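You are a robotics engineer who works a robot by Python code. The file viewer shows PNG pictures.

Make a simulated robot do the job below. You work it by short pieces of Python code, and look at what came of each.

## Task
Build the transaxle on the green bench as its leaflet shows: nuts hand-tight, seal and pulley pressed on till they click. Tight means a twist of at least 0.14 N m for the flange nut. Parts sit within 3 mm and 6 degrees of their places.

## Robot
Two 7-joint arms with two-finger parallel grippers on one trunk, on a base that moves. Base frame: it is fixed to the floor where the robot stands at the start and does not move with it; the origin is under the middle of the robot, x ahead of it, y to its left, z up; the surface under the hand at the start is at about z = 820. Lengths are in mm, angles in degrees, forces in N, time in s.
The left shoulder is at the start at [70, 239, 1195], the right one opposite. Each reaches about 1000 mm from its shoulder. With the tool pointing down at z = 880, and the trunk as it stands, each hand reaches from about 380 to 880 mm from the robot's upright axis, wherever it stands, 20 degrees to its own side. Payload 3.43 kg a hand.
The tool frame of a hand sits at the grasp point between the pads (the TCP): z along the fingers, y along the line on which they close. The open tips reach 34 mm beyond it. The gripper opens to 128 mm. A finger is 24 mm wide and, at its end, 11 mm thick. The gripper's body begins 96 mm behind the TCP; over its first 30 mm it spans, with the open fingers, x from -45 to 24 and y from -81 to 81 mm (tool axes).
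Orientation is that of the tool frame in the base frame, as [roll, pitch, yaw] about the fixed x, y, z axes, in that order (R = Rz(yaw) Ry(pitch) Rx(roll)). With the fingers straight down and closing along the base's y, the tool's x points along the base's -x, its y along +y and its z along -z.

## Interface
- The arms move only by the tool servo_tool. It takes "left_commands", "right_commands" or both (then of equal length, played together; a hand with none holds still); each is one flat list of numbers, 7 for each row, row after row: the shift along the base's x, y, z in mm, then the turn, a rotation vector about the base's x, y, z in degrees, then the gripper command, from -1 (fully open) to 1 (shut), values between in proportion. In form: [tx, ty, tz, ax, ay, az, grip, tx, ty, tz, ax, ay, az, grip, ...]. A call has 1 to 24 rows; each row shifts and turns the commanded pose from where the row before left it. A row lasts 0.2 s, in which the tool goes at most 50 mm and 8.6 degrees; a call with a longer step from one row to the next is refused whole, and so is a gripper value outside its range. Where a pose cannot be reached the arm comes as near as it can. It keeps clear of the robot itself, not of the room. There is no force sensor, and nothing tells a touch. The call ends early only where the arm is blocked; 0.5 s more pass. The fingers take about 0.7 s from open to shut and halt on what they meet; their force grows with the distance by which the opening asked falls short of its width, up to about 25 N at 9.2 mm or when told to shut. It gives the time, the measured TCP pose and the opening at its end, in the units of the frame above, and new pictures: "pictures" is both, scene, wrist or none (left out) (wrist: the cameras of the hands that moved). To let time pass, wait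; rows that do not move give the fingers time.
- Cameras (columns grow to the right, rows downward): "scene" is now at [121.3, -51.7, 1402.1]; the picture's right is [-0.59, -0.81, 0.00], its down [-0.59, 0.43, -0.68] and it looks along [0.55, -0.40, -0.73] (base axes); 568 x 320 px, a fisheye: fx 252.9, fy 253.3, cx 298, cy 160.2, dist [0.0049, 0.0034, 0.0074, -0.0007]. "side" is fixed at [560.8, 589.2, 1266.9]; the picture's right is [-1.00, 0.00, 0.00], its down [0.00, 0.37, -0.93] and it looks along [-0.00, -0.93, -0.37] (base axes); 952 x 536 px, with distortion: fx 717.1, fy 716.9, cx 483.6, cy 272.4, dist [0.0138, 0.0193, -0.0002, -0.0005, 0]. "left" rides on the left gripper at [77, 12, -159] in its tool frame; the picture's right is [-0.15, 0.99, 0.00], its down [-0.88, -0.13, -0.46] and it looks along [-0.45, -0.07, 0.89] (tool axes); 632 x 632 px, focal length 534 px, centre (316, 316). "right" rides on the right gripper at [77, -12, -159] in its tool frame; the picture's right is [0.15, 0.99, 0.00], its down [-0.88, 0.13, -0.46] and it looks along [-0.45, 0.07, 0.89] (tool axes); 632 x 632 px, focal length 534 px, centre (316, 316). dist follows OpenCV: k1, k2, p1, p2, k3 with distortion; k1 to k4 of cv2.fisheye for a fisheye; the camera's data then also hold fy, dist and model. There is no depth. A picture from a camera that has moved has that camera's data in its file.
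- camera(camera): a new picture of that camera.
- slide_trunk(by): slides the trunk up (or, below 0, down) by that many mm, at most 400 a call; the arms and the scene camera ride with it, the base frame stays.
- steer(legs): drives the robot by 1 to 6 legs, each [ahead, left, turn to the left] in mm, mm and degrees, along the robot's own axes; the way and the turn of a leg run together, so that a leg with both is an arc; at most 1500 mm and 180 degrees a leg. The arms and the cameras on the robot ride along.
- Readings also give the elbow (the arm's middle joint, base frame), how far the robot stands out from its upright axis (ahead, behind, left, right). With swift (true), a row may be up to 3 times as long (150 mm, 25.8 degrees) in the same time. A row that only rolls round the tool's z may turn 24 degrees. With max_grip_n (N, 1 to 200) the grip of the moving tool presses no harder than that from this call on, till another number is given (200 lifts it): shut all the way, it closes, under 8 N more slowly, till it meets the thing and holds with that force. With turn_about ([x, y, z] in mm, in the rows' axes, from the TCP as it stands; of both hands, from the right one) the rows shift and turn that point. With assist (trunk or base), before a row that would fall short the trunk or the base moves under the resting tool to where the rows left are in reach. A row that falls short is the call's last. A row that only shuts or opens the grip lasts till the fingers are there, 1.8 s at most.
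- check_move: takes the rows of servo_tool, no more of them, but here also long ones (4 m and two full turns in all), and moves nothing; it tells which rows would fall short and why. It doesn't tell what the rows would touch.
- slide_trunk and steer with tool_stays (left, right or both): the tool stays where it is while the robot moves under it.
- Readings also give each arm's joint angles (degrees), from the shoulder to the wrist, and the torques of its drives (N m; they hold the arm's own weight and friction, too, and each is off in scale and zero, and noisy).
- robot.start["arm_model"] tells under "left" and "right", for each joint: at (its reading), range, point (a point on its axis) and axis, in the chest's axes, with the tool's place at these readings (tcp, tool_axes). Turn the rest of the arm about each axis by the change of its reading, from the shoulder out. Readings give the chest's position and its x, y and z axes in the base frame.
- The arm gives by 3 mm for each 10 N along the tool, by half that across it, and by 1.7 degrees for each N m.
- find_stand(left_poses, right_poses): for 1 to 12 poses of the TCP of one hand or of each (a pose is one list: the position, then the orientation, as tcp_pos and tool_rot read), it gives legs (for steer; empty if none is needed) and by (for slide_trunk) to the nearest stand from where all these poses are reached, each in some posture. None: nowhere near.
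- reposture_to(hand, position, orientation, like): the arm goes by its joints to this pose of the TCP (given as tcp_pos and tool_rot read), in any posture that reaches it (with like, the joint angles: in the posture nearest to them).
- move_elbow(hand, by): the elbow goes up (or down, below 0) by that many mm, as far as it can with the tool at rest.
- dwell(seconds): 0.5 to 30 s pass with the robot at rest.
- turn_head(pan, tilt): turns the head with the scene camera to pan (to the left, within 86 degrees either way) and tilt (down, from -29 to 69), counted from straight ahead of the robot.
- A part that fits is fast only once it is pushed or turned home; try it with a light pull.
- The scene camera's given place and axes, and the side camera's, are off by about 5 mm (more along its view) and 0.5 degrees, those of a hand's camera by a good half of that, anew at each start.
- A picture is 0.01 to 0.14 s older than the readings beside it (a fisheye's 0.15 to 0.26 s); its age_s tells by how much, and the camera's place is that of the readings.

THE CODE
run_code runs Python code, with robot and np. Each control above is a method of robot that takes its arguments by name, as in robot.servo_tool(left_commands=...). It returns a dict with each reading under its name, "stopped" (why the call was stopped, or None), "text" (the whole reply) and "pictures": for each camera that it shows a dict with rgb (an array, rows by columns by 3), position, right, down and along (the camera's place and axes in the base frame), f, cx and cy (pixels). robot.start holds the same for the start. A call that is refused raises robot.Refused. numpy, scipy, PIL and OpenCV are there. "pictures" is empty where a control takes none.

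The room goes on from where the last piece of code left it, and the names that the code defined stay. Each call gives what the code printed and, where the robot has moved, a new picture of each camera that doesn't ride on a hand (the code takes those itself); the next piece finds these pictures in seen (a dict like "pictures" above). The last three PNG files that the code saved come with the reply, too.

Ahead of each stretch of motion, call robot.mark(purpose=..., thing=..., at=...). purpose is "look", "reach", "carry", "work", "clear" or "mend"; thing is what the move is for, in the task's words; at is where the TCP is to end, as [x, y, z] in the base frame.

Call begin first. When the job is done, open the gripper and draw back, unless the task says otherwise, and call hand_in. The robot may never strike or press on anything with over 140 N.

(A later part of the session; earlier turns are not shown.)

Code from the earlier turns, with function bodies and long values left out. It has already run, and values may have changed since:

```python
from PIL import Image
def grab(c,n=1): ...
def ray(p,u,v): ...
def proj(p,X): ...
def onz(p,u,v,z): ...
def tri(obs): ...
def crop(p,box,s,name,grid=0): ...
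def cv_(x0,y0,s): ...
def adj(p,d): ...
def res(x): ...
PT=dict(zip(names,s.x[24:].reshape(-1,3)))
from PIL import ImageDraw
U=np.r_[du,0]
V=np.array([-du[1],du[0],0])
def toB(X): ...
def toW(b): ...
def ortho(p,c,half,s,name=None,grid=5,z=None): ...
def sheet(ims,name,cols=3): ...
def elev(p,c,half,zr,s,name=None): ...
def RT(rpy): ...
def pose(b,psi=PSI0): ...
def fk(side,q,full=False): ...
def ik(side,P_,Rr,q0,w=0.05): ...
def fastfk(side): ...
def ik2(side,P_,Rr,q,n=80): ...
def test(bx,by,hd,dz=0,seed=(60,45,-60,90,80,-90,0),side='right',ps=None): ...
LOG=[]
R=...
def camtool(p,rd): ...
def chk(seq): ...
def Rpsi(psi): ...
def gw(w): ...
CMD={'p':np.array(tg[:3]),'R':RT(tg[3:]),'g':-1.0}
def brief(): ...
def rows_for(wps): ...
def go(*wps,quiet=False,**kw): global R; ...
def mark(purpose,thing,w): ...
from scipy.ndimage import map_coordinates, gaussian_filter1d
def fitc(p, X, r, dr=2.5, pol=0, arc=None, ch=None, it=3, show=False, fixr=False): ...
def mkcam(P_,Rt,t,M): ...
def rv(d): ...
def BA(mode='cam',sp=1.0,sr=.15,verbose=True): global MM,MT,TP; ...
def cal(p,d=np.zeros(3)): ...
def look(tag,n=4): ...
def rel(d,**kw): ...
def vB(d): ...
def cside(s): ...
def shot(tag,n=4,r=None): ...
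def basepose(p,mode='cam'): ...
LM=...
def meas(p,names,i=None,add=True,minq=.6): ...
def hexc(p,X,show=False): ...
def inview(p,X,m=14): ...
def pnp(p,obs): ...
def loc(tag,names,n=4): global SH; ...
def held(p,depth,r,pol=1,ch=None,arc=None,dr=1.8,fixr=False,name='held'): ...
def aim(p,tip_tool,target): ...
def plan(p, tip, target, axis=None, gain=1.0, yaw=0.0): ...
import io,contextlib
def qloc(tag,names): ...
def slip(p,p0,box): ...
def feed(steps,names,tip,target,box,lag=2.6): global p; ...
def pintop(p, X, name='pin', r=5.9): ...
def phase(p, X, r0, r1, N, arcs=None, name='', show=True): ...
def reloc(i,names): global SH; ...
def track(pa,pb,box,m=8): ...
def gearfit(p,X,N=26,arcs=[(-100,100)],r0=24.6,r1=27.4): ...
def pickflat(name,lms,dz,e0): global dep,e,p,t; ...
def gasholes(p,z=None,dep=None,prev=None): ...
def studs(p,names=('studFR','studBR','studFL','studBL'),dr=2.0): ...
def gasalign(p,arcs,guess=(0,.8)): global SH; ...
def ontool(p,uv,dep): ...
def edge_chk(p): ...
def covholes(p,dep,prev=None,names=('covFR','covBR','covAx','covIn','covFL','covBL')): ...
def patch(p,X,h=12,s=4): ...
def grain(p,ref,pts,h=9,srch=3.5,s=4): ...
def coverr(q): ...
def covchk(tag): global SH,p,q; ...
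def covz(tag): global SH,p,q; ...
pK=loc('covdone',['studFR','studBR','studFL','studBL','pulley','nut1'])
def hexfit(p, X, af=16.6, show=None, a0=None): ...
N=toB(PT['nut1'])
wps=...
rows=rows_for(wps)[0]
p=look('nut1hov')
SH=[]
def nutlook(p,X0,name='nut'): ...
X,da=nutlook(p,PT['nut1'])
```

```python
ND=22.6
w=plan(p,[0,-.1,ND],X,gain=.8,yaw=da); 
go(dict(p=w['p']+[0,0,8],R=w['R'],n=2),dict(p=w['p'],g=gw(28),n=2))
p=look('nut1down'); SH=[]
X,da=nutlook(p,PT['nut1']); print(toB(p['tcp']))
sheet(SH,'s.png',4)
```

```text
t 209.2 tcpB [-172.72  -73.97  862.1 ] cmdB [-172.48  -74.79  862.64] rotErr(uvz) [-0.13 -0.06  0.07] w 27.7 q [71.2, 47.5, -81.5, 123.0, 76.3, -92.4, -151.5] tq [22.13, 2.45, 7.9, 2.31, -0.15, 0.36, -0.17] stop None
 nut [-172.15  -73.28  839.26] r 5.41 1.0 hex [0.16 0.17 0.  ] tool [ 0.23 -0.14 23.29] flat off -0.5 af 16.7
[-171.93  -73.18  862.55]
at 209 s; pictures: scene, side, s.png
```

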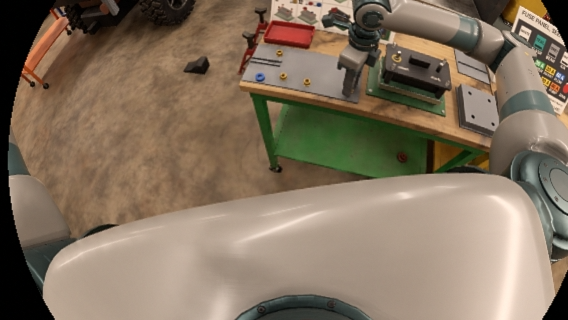

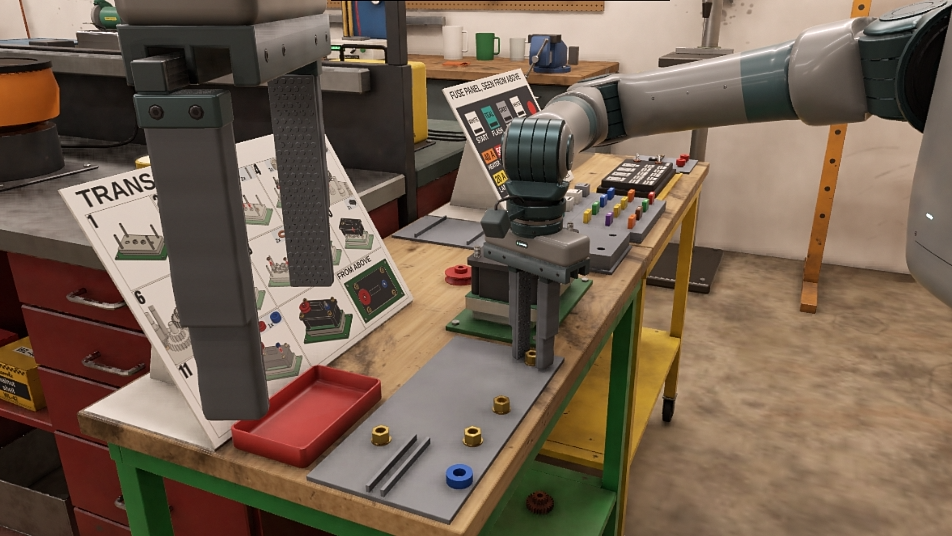

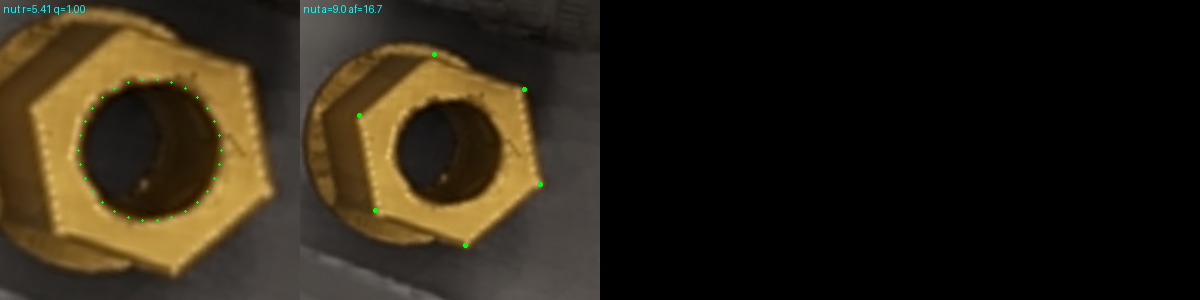

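```python
go(rel([0,0,-0.4],g=gw(20),n=1),rel([0,0,-0.4],g=1,n=1),rel([0,0,-0.4],n=3))
p=look('nut1grip'); SH=[]
X,da=nutlook(p,PT['nut1']); NT=p['Rt'].T@(X-p['tcp'])
S=toB(PT['studFL'])
if 15.5<R['right_gripper_width']<18.5:
    mark('carry','flange nut',toW([S[0],S[1],960]))
    go(rel([0,0,15],n=1),dict(p=toW([-160,-70,965]),step=45),dict(p=toW([-125,-57,996]),step=45),dict(p=toW([S[0]-6,S[1]-2,992]),step=35),dict(p=toW([S[0]-.3,S[1]-.8,982]),n=2))
    p=look('nut1over')
    X,da=nutlook(p,p['tcp']+p['Rt']@NT)
    Xs,rr,qq=fitc(p,PT['studFL'],3.95,2.2,-1,show='stud'); print('stud',vB(Xs-PT['studFL']),rr,qq)
sheet(SH,'s.png',5)
Image.fromarray(p['rgb'].astype(np.uint8)).resize((1264,1264),Image.LANCZOS).save('a.png')
```

```text
t 210.8 tcpB [-172.55  -73.35  862.1 ] cmdB [-172.48  -74.79  862.24] rotErr(uvz) [-0.26 -0.12  0.07] w 16.5 q [71.2, 47.5, -81.4, 122.8, 76.5, -92.4, -151.7] tq [21.5, 1.91, 8.03, 2.18, -0.08, 0.23, -0.18] stop None
 nut [-172.    -73.24  839.26] r 5.42 0.98 hex [0.13 0.18 0.  ] tool [ 0.3  -0.14 22.73] flat off 1.0 af 16.43
t 213.1 tcpB [-76.   -42.77 980.3 ] cmdB [-77.47 -42.35 982.  ] rotErr(uvz) [-0.19  0.07 -0.03] w 16.5 q [80.6, 61.4, -73.4, 125.1, 91.0, -99.4, -162.7] tq [19.78, 2.58, 7.31, 0.62, -0.06, 0.37, -0.16] stop None
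 nut [-75.81 -40.87 958.21] r 5.49 0.9 hex [0.1 0.1 0. ] tool [ 0.38 -0.07 22.73] flat off 0.5 af 16.44
stud [-0.61 -0.57  0.  ] 5.248363442838297 (0.2481931603617875, 0.3111111111111111)
at 213 s; pictures: scene, side, s.png, a.png
```

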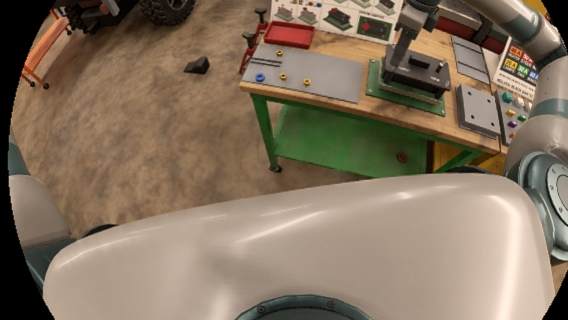

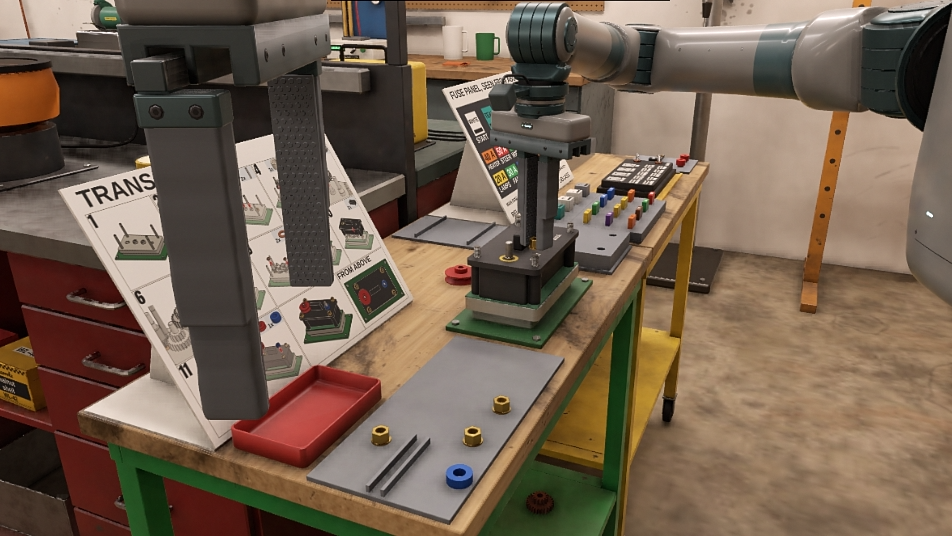

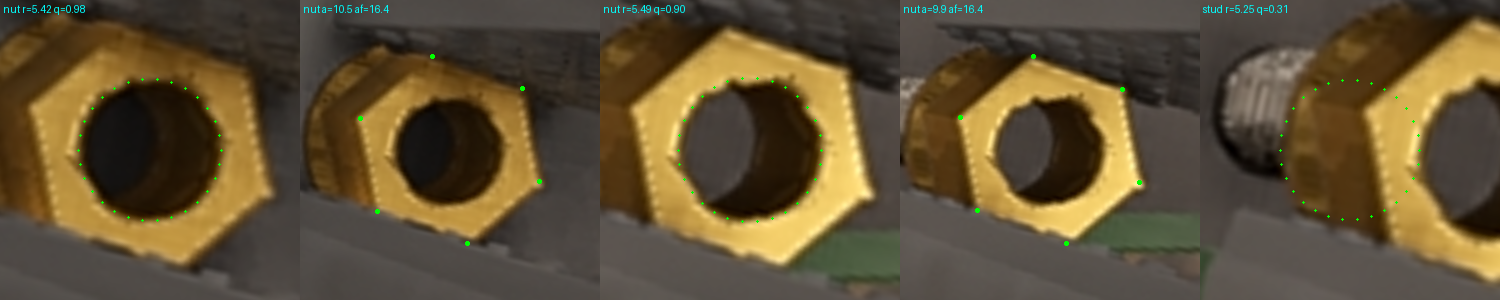

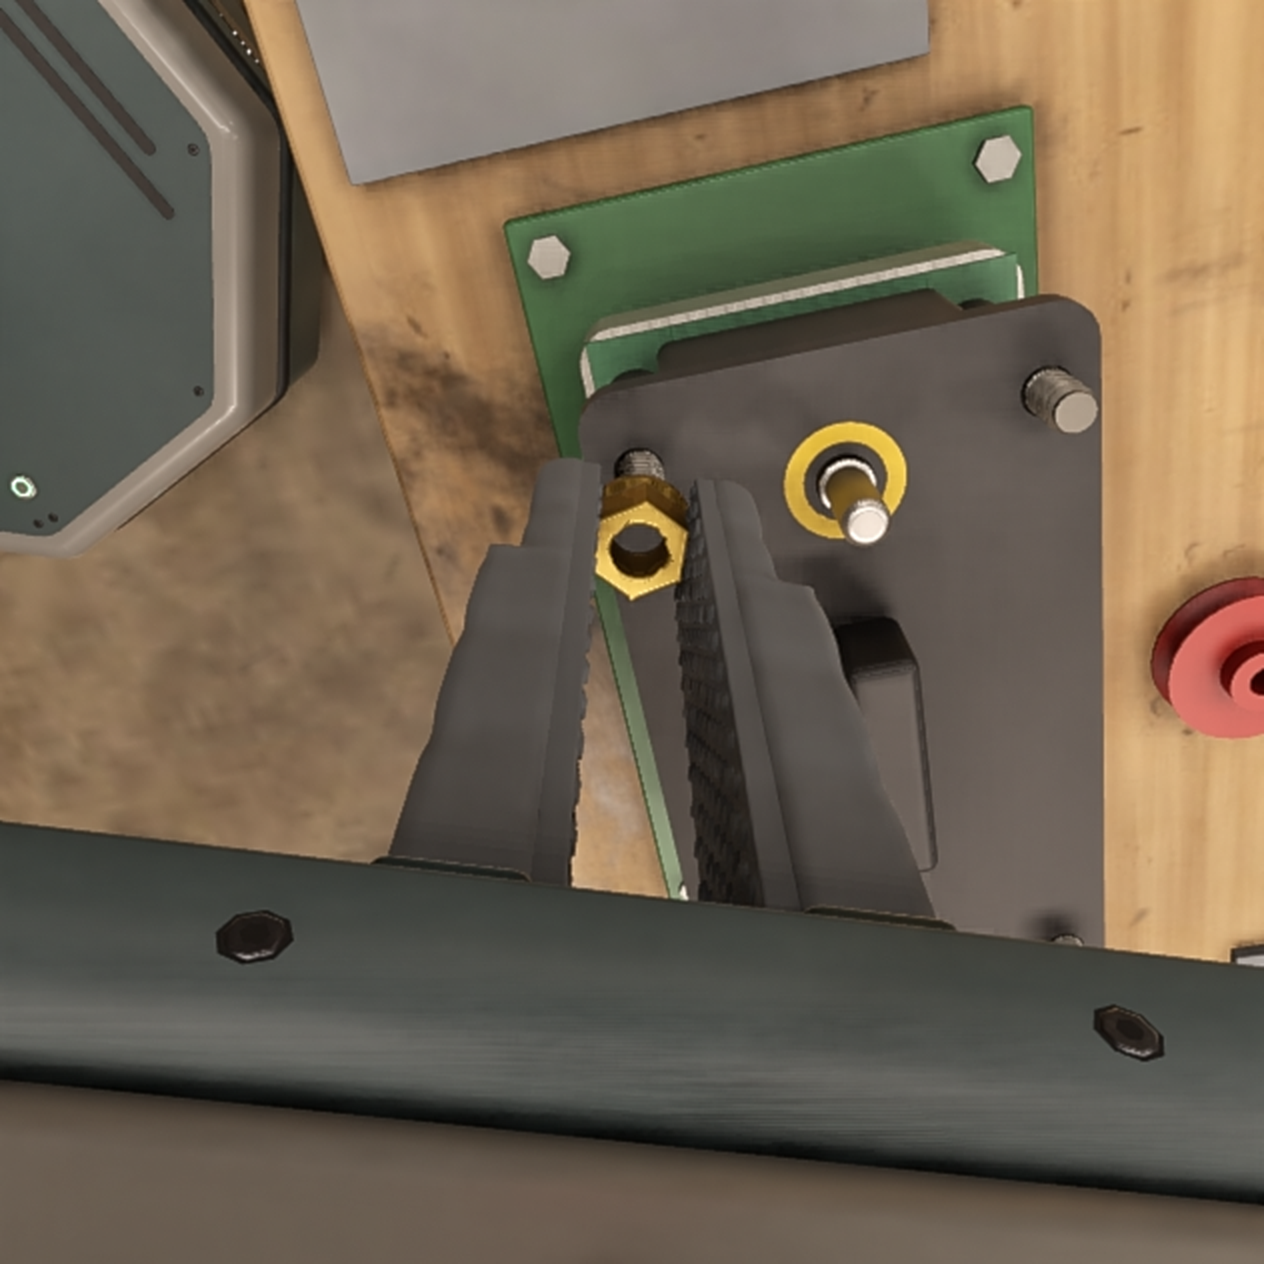

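```python
SH=[]
obs=meas(p,['boltFL','boltBL','studBL']); q=pnp(p,obs)
print('nut bottom err',aim(q,NT+[0,0,14.7],PT['studFL']))
YC=(1,1,-2)
for nm,pp in [('here',q),('pK',pK)]:
    X,rr,qq=fitc(pp,toW([-65.8,1.3,920.6]),13,2,-1,ch=YC,show=nm); print(nm,toB(X),rr,qq); 
    if nm=='here': a=proj(pp,X)[0]
    else: b=proj(pp,X)[0]
sheet(SH,'s.png',5)
```

```text
boltFL [-0.72  1.69] 86.18 1.0 
   boltBL [-0.9   1.18] 85.89 1.0 
   studBL [-0.51  1.38] 3.98 1.0 
  pnp n 3 rms px 0.38 tcp [-74.77 -42.1  980.62] true-cmd [ 2.69  0.25 -1.38] tilt [ 0.07 -0.17]
  target-tip [-2.11  0.68 -7.65]
nut bottom err [-2.11  0.68 -7.65]
here [-66.11   1.11 920.6 ] 13.029260052527798 (0.0034068708370380563, 0.8666666666666667)
pK [-66.17   1.14 920.6 ] 13.129078307859473 (0.0032007163948097883, 0.8666666666666667)
at 213 s; pictures: s.png
```

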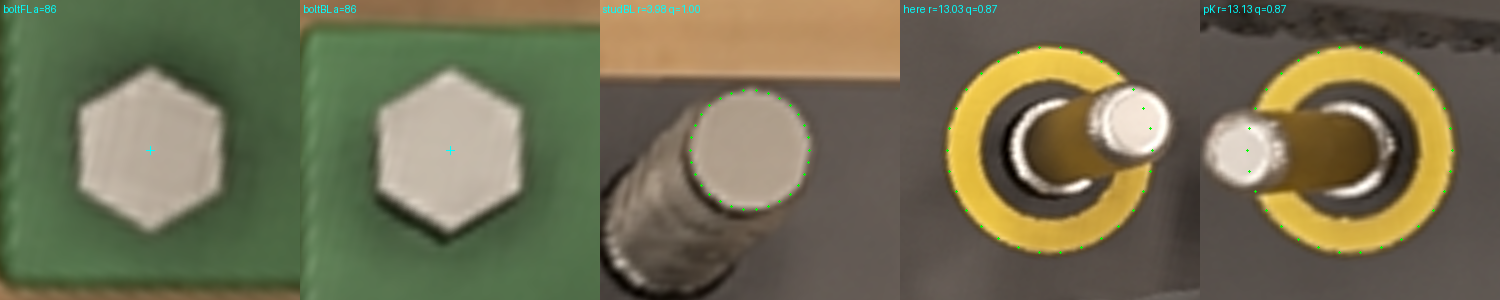

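```python
PT['ring']=toW([-66.14,1.12,920.6]); LM['ring']=(13.07,-1,YC)
NB=NT+[0,0,14.7]
def nutchk(tag,stud,names,hexs=True):
    global p,q,SH
    p=look(tag); SH=[]
    with contextlib.redirect_stdout(io.StringIO()):
        obs=meas(p,[k for k in names if inview(p,PT[k])],add=False)
    print(' ',list(obs)); q=pnp(p,obs)
    if hexs: nutlook(q,q['tcp']+q['Rt']@NT)
    return aim(q,NB,PT[stud])
NM=['boltFL','boltBL','studBL','ring']
go(rel([-1.7,0.55,-5.6],n=3))
e=nutchk('n1a','studFL',NM)
sheet(SH,'s.png',6); crop(p,(270,205,370,315),9,'a.png',0)
```

```text
t 214.1 tcpB [-78.27 -40.6  976.7 ] cmdB [-79.17 -41.8  976.4 ] rotErr(uvz) [-0.19  0.07 -0.03] w 16.5 q [80.0, 61.1, -73.7, 124.9, 90.2, -98.9, -162.7] tq [18.97, 1.7, 7.69, 0.42, -0.14, 0.4, -0.13] stop None
  ['boltFL', 'boltBL', 'studBL', 'ring']
  pnp n 4 rms px 0.33 tcp [-76.85 -41.04 975.39] true-cmd [ 2.31  0.76 -1.01] tilt [ 0.06 -0.17]
 nut [-77.16 -41.05 952.66] r 5.46 0.91 hex [0.05 0.1  0.  ] tool [ 0.34 -0.07 22.73] flat off 0.5 af 16.45
  target-tip [-0.02 -0.38 -2.41]
at 214 s; pictures: scene, side, s.png, a.png
```

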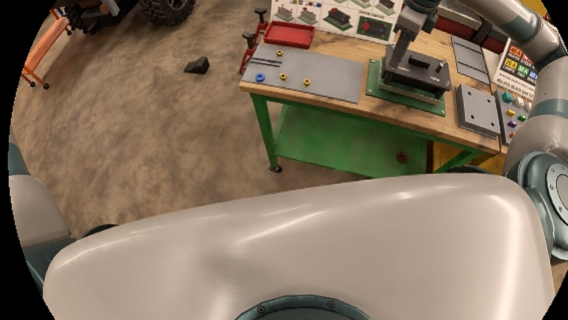

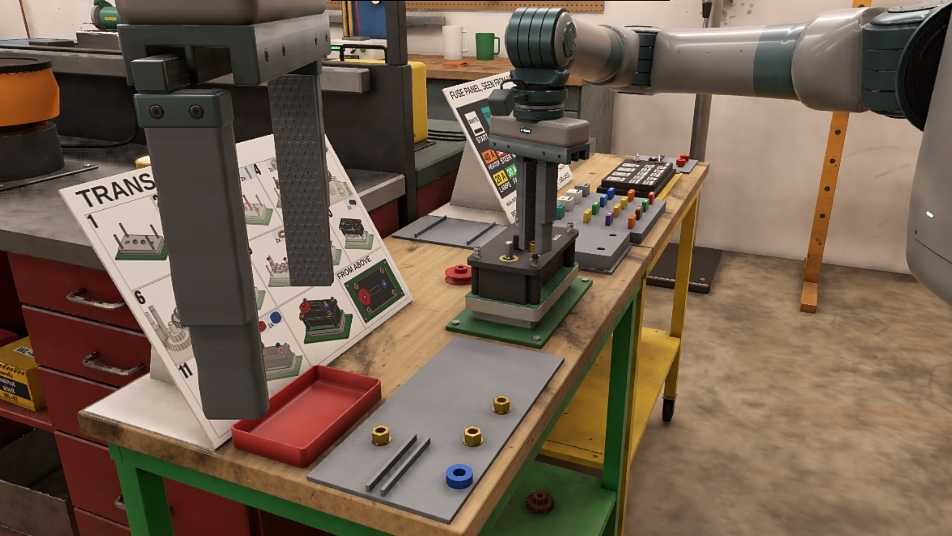

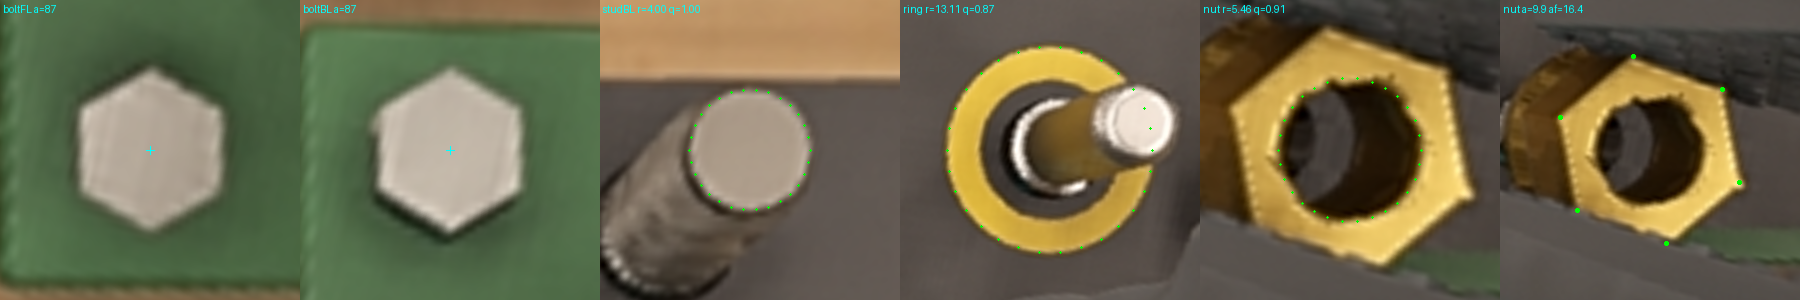

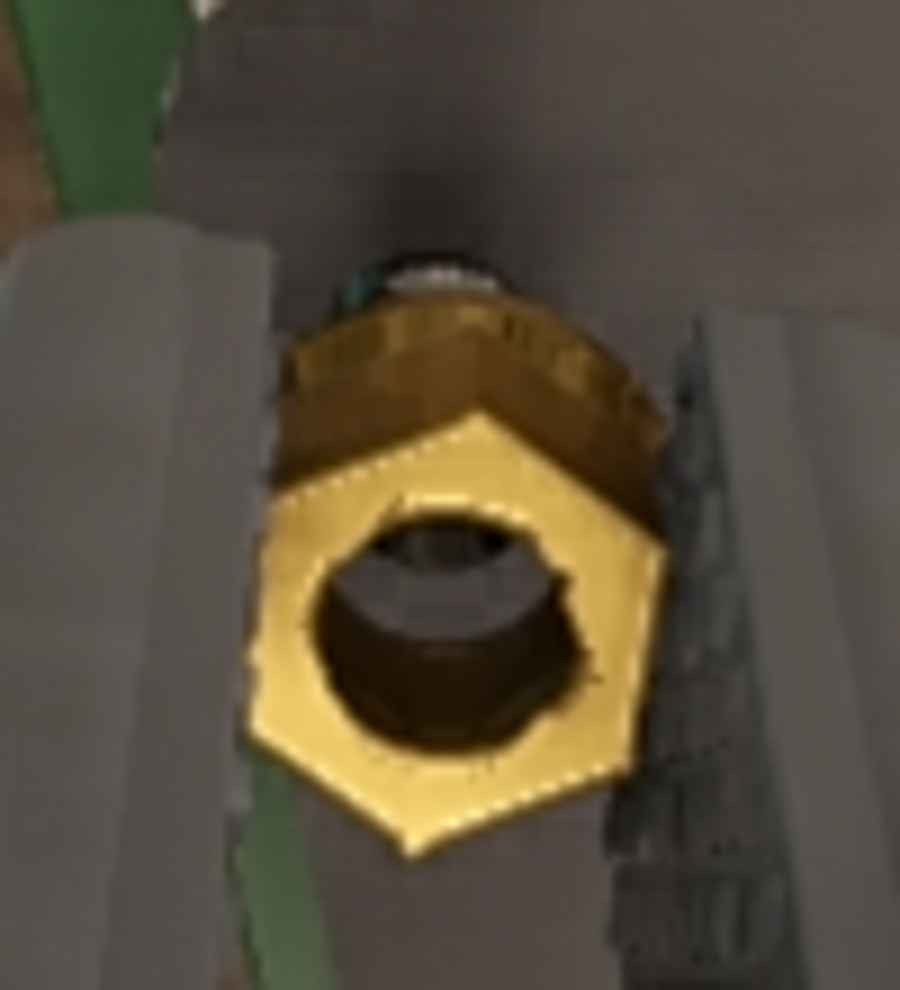

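```python
def overlay(q,circs,box=(280,220,360,305),s=12,name='a.png',gam=.6):
    im=Image.fromarray((255*(q['rgb'][box[1]:box[3],box[0]:box[2]]/255.)**gam).astype(np.uint8)).resize(((box[2]-box[0])*s,(box[3]-box[1])*s),Image.BICUBIC); d=ImageDraw.Draw(im)
    th=np.radians(np.arange(0,360,8.))
    for C,r,col in circs:
        for u,v in proj(q,C+r*(np.cos(th)[:,None]*U+np.sin(th)[:,None]*V)):
            x,y=(u+.5-box[0])*s,(v+.5-box[1])*s; d.ellipse([x-1.5,y-1.5,x+1.5,y+1.5],fill=col)
    im.save(name)
S_=PT['studFL']; Z=np.array([0,0,1.])
overlay(q,[(S_,3.95,'red'),(S_-.8*Z,4.75,'magenta'),(S_-15*Z,5.35,'cyan'),(q['tcp']+q['Rt']@NB,5.35,'lime'),(q['tcp']+q['Rt']@NB,11,'blue'),(q['tcp']+q['Rt']@NT,5.4,'white')])
```

```text
at 214 s; pictures: a.png
```

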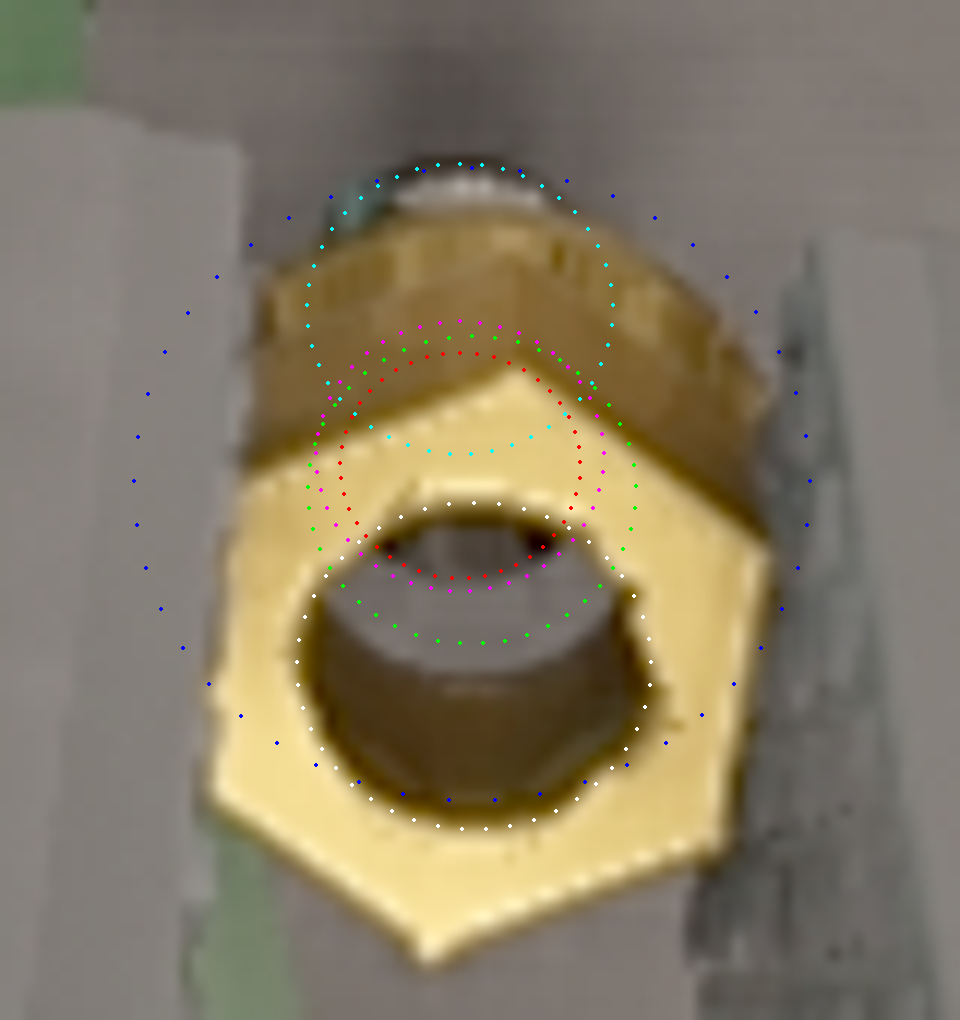

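```python
go(rel([0,-0.25,-4.4],n=3)); e=nutchk('n1b','studFL',NM)
for k in range(3):
    lag=q['tcp'][2]-CMD['p'][2]
    if lag>-0.1: break
    go(rel([0,0,-2.5],n=2)); e=nutchk('n1c','studFL',NM)
overlay(q,[(S_,3.95,'red'),(q['tcp']+q['Rt']@NT,5.4,'white')])
```

```text
t 215.2 tcpB [-77.96 -41.56 971.6 ] cmdB [-79.17 -42.05 972.  ] rotErr(uvz) [-0.    0.   -0.03] w 16.5 q [79.6, 61.2, -73.8, 124.9, 89.7, -98.5, -162.9] tq [19.0, 2.58, 7.28, 0.09, -0.07, 0.47, -0.21] stop None
  ['boltFL', 'boltBL', 'studBL', 'ring']
  pnp n 4 rms px 0.3 tcp [-76.73 -40.88 971.11] true-cmd [ 2.43  1.18 -0.89] tilt [ 0.12 -0.05]
 nut [-77.05 -40.86 948.38] r 5.46 0.91 hex [0.07 0.13 0.  ] tool [ 0.35 -0.1  22.73] flat off 0.5 af 16.45
  target-tip [-0.18 -0.63  1.87]
t 215.9 tcpB [-78.28 -40.82 970.7 ] cmdB [-79.17 -42.05 969.5 ] rotErr(uvz) [-0.03 -0.09 -0.03] w 16.5 q [79.3, 61.2, -73.9, 124.8, 89.5, -98.3, -163.0] tq [19.77, 2.01, 8.37, 0.53, -0.19, 0.32, -0.17] stop None
  ['boltFL', 'boltBL', 'studBL', 'ring']
  pnp n 4 rms px 0.24 tcp [-76.86 -40.81 969.25] true-cmd [ 2.3   1.25 -0.25] tilt [ 0.18 -0.07]
 nut [-77.15 -40.79 946.53] r 5.46 0.92 hex [0.06 0.11 0.  ] tool [ 0.35 -0.08 22.73] flat off 0.5 af 16.45
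  target-tip [-0.09 -0.68  3.72]
t 216.6 tcpB [-77.37 -41.41 966.2 ] cmdB [-79.17 -42.05 967.  ] rotErr(uvz) [-0.03 -0.09 -0.03] w 16.5 q [79.1, 61.1, -74.1, 124.8, 89.2, -98.2, -162.9] tq [19.6, 2.25, 7.56, 1.38, -0.27, 0.39, -0.22] stop None
  ['boltFL', 'boltBL', 'studBL', 'ring']
  pnp n 4 rms px 0.32 tcp [-77.15 -40.75 966.01] true-cmd [ 2.02  1.3  -0.99] tilt [ 0.16 -0.08]
 nut [-77.48 -40.73 943.29] r 5.49 0.83 hex [0.1 0.1 0. ] tool [ 0.39 -0.09 22.73] flat off 0.5 af 16.44
  target-tip [ 0.21 -0.73  6.96]
t 217.3 tcpB [-78.12 -41.19 963.4 ] cmdB [-79.17 -42.05 964.5 ] rotErr(uvz) [-0.03 -0.09 -0.03] w 16.5 q [78.7, 61.2, -74.2, 124.9, 88.8, -97.9, -163.0] tq [18.54, 2.44, 7.35, 1.09, -0.1, 0.36, -0.16] stop None
  ['boltFL', 'boltBL', 'studBL', 'ring']
  pnp n 4 rms px 0.31 tcp [-76.92 -40.65 963.03] true-cmd [ 2.25  1.41 -1.47] tilt [ 0.18 -0.07]
 nut [-77.28 -40.62 940.3 ] r 5.5 0.87 hex [0.14 0.11 0.  ] tool [ 0.43 -0.11 22.73] flat off 0.5 af 16.45
  target-tip [-0.03 -0.84  9.95]
at 217 s; pictures: scene, side, a.png
```

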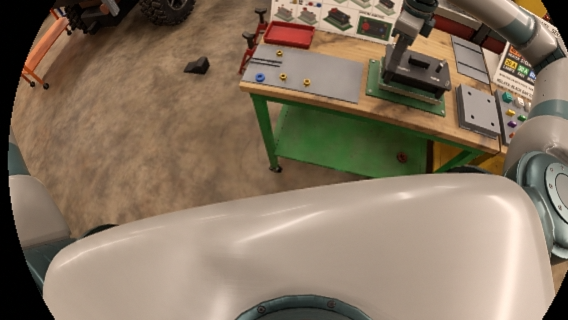

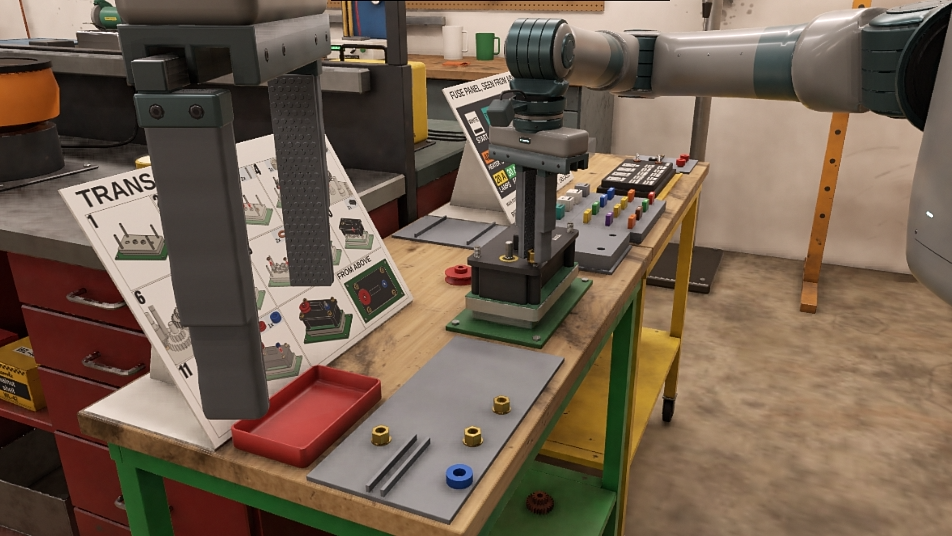

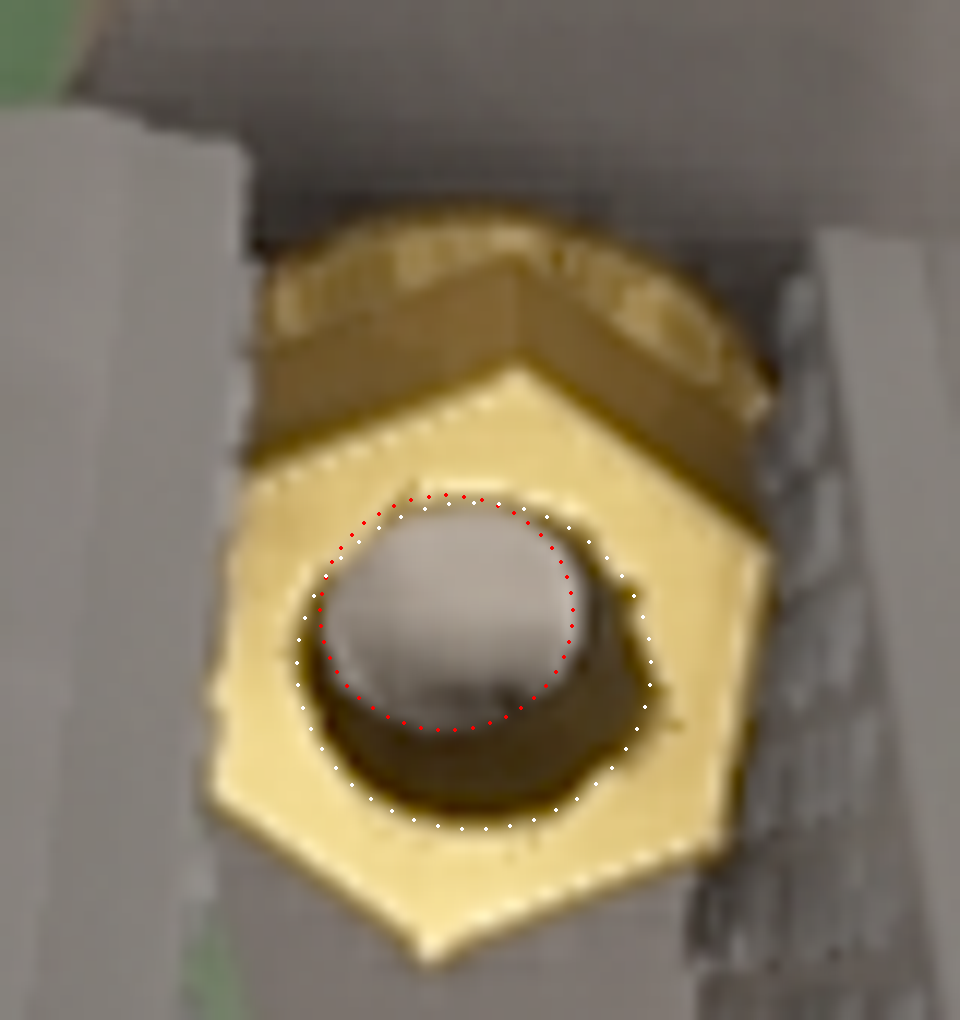

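```python
go(rel([0,-0.5,-2.5],n=2)); e=nutchk('n1d','studFL',NM)
for k in range(2):
    lag=q['tcp'][2]-CMD['p'][2]
    if lag>0.0: break
    go(rel([0,0,-2.0],n=2)); e=nutchk('n1e','studFL',NM)
overlay(q,[(S_,3.95,'red'),(q['tcp']+q['Rt']@NT,5.4,'white')])
```

```text
t 217.9 tcpB [-79.48 -41.57 961.  ] cmdB [-79.17 -42.55 962.  ] rotErr(uvz) [-0.07 -0.19 -0.03] w 16.6 q [78.5, 61.2, -74.3, 125.0, 88.5, -97.8, -162.8] tq [19.39, 2.87, 7.77, 0.67, -0.07, 0.59, -0.25] stop None
  ['boltFL', 'boltBL', 'studBL', 'ring']
  pnp n 4 rms px 0.29 tcp [-77.03 -41.35 960.78] true-cmd [ 2.13  1.21 -1.22] tilt [ 0.26 -0.07]
 nut [-77.38 -41.3  938.05] r 5.46 0.88 hex [0.09 0.08 0.  ] tool [ 0.45 -0.09 22.73] flat off 0.8 af 16.43
  target-tip [ 0.03 -0.14 12.2 ]
t 218.4 tcpB [-79.44 -41.66 961.  ] cmdB [-79.17 -42.55 960.  ] rotErr(uvz) [-0.03 -0.09 -0.03] w 16.5 q [78.5, 61.2, -74.3, 125.0, 88.5, -97.7, -162.9] tq [18.93, 2.89, 7.65, 0.44, -0.06, 0.41, -0.16] stop None
  ['boltFL', 'boltBL', 'studBL', 'ring']
  pnp n 4 rms px 0.31 tcp [-76.96 -41.34 960.69] true-cmd [2.2  1.21 0.69] tilt [ 0.19 -0.05]
 nut [-77.34 -41.28 937.97] r 5.45 0.88 hex [0.08 0.08 0.  ] tool [ 0.45 -0.08 22.73] flat off 0.7 af 16.43
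  target-tip [ 0.   -0.16 12.28]
at 218 s; pictures: scene, side, a.png
```

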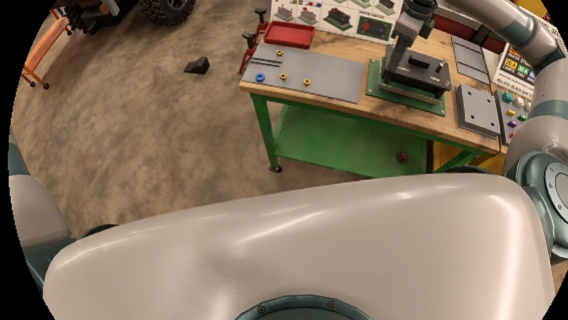

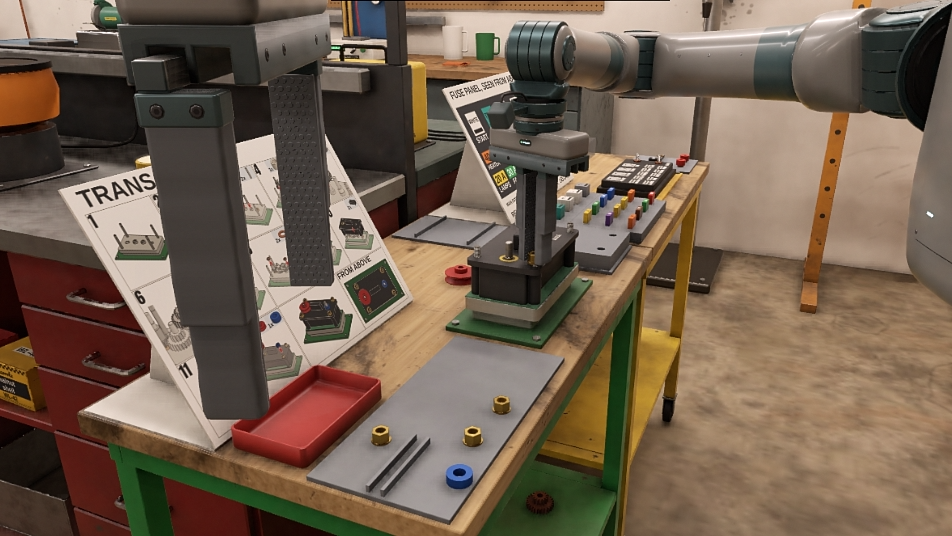

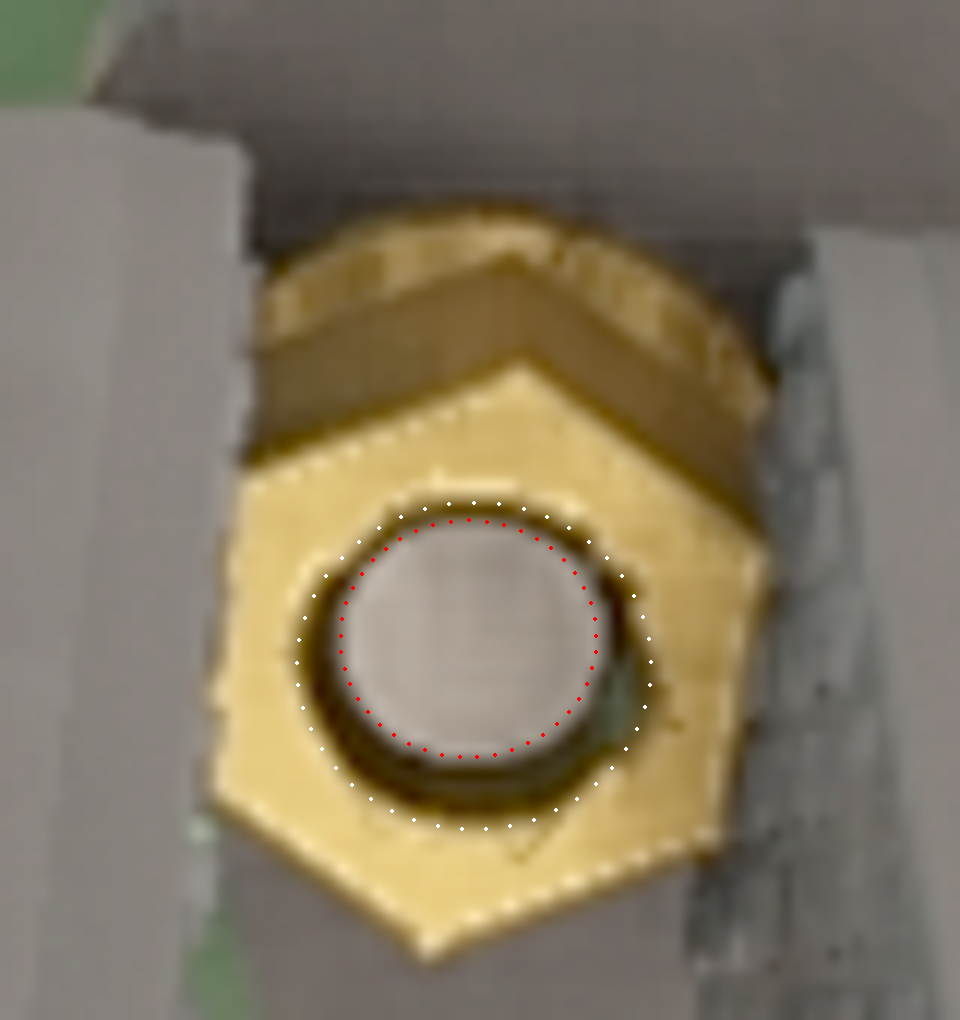

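```python
ALLN=['boltFL','boltBL','boltFR','boltBR','studBL','studFR','studBR','studFL','ring','pulley']
def vis(p,n,margin=0):
    # landmark neither behind the gripper's body, the fingers nor the cover
    if not inview(p,PT[n]): return False
    u,v=proj(p,PT[n])[0]
    if v>395+ (u/632)*70: return False
    if v>215 and (262-(v-215)*.36<u<388+(v-215)*.36) : return False
    if n.startswith('bolt') or n=='pulley':
        for z in (920.6,863.7):
            c=toB(p['position']); x=toB(PT[n]); y=c+(x-c)*(z-c[2])/(x[2]-c[2])
            if abs(y[0]-1.2)<101 and abs(y[1]-1)<59: return False
    return True
def screw(deg,dz,dxy=(0,0),astep=8.4):
    ax=CMD['p']+CMD['R']@np.array([NT[0],NT[1],0]); n=int(np.ceil(abs(deg)/astep)); p0=CMD['p'].copy(); w=[]
    for k in range(1,n+1):
        w.append(dict(p=ax+rv([0,0,-deg*k/n])@(p0-ax)+(U*dxy[0]+V*dxy[1]+np.array([0,0,dz]))*k/n,turn=-deg/n))
    go(*w)
def turnchk(tag,stud,skip=()):
    global p,q,SH
    p=look(tag); SH=[]
    with contextlib.redirect_stdout(io.StringIO()):
        obs=meas(p,[k for k in ALLN if k!=stud and k not in skip and vis(p,k)],add=False)
        o2=meas(p,[stud],add=False); obs.update(o2)
    print(' ',list(obs)); q=pnp(p,obs) if obs else p
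    X,da=nutlook(q,q['tcp']+q['Rt']@NT)
    e=aim(q,NT,PT[stud]); print('  J7',R['right_joint angles'][6],'tq7',R['right_joint torques'][6],'w',R['right_gripper_width']); return e,da
mark('work','flange nut',CMD['p']+[0,0,-2.5])
screw(90,-0.4)
e,da=turnchk('n1t1','studFL')
sheet(SH,'s.png',6)
Image.fromarray(p['rgb'].astype(np.uint8)).resize((1264,1264),Image.LANCZOS).save('a.png')
```

```text
t 221.2 tcpB [-77.63 -41.3  961.7 ] cmdB [-79.48 -42.91 959.6 ] rotErr(uvz) [-0.13 -0.06 -0.03] w 16.5 q [77.9, 61.3, -74.2, 125.0, 88.0, -97.4, -73.0] tq [18.26, 1.53, 6.77, 1.71, 0.42, 0.59, -0.19] stop None
  ['studBL', 'ring', 'studFL']
  pnp n 3 rms px 0.11 tcp [-77.14 -41.59 960.48] true-cmd [2.34 1.32 0.88] tilt [ 0.03 -0.16]
 nut [-77.11 -41.06 937.76] r 5.46 0.88 hex [0.22 0.02 0.  ] tool [ 0.56 -0.19 22.73] flat off -0.1 af 16.23
  target-tip [-0.02 -0.23 -2.21]
  J7 -73.0 tq7 -0.19 w 16.5
at 221 s; pictures: scene, side, s.png, a.png
```

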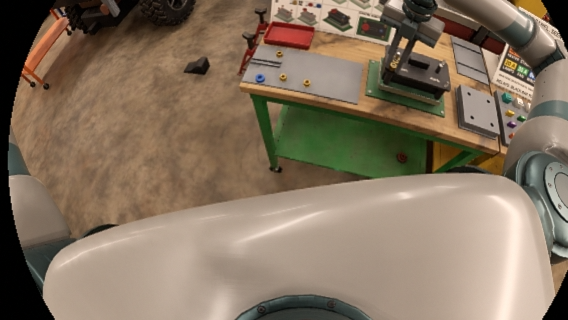

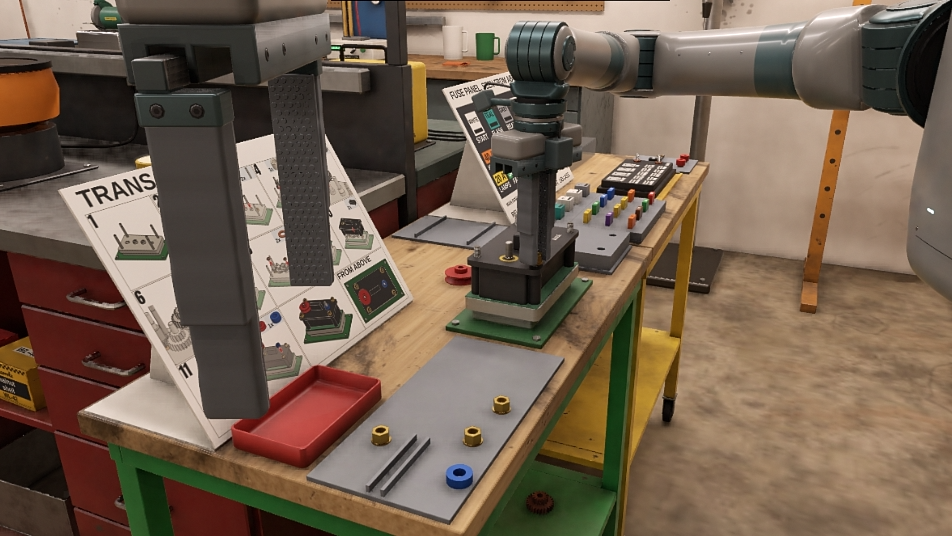

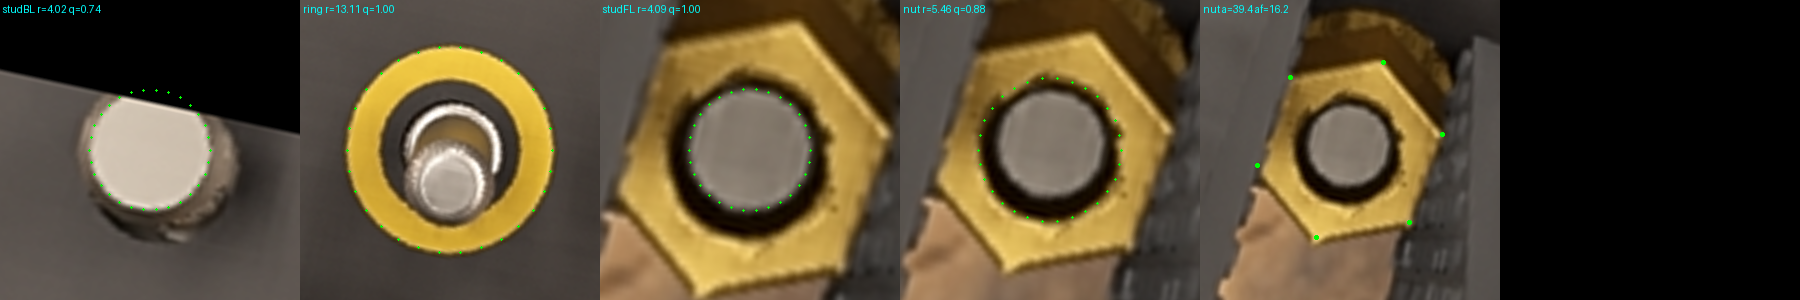

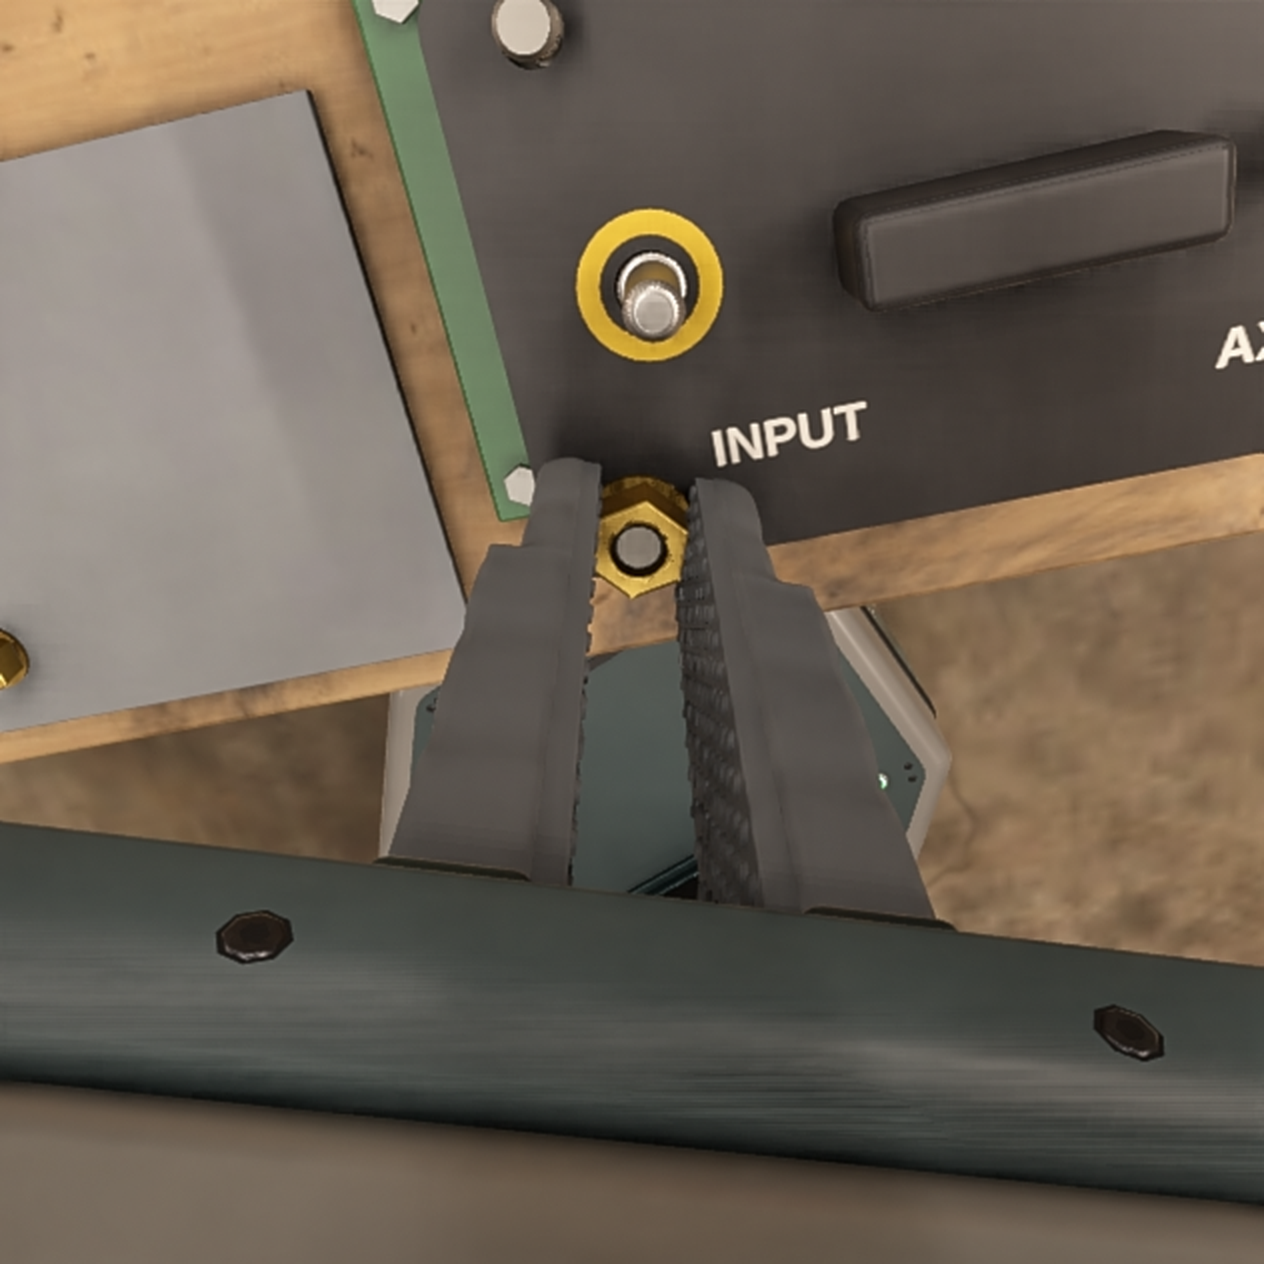

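```python
screw(120,-0.5)
e,da=turnchk('n1t2','studFL'); S1=SH
if abs(da)<3 and R['right_gripper_width']<17:
    screw(58,-0.25); e,da=turnchk('n1t3','studFL')
sheet(S1+SH,'s.png',6)
```

```text
t 224.6 tcpB [-77.22 -41.23 959.6 ] cmdB [-79.79 -42.43 959.1 ] rotErr(uvz) [-0.27  0.17  0.07] w 16.5 q [77.1, 61.2, -72.6, 125.0, 88.4, -98.3, 46.7] tq [19.51, 2.82, 8.2, 0.08, -0.17, 0.43, -0.2] stop None
  ['studFL']
  pnp n 1 rms px 0.03 tcp [-77.61 -41.1  958.73] true-cmd [ 2.18  1.32 -0.37] tilt [-0.22 -0.21]
 nut [-77.37 -41.37 936.  ] r 5.35 0.86 hex [-0.06 -0.04  0.  ] tool [ 0.36 -0.14 22.73] flat off 1.4 af 16.26
  target-tip [ 0.24 -0.22 -0.45]
  J7 46.7 tq7 -0.2 w 16.5
t 226.6 tcpB [-77.59 -41.39 959.4 ] cmdB [-79.53 -42.24 958.85] rotErr(uvz) [-0.03  0.22 -0.13] w 16.5 q [76.5, 61.1, -72.0, 125.2, 88.0, -98.5, 105.2] tq [19.41, 2.05, 9.1, 0.9, 0.12, 0.76, -0.18] stop None
  ['boltFL', 'studFL']
  pnp n 2 rms px 0.33 tcp [-77.11 -41.14 958.81] true-cmd [ 2.42  1.11 -0.04] tilt [-0.19  0.02]
 nut [-77.16 -41.45 936.08] r 5.42 0.98 hex [-0.1   0.01  0.  ] tool [ 0.29 -0.13 22.73] flat off 0.4 af 16.3
  target-tip [-0.01 -0.09 -0.53]
  J7 105.2 tq7 -0.18 w 16.5
at 227 s; pictures: scene, side, s.png
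```

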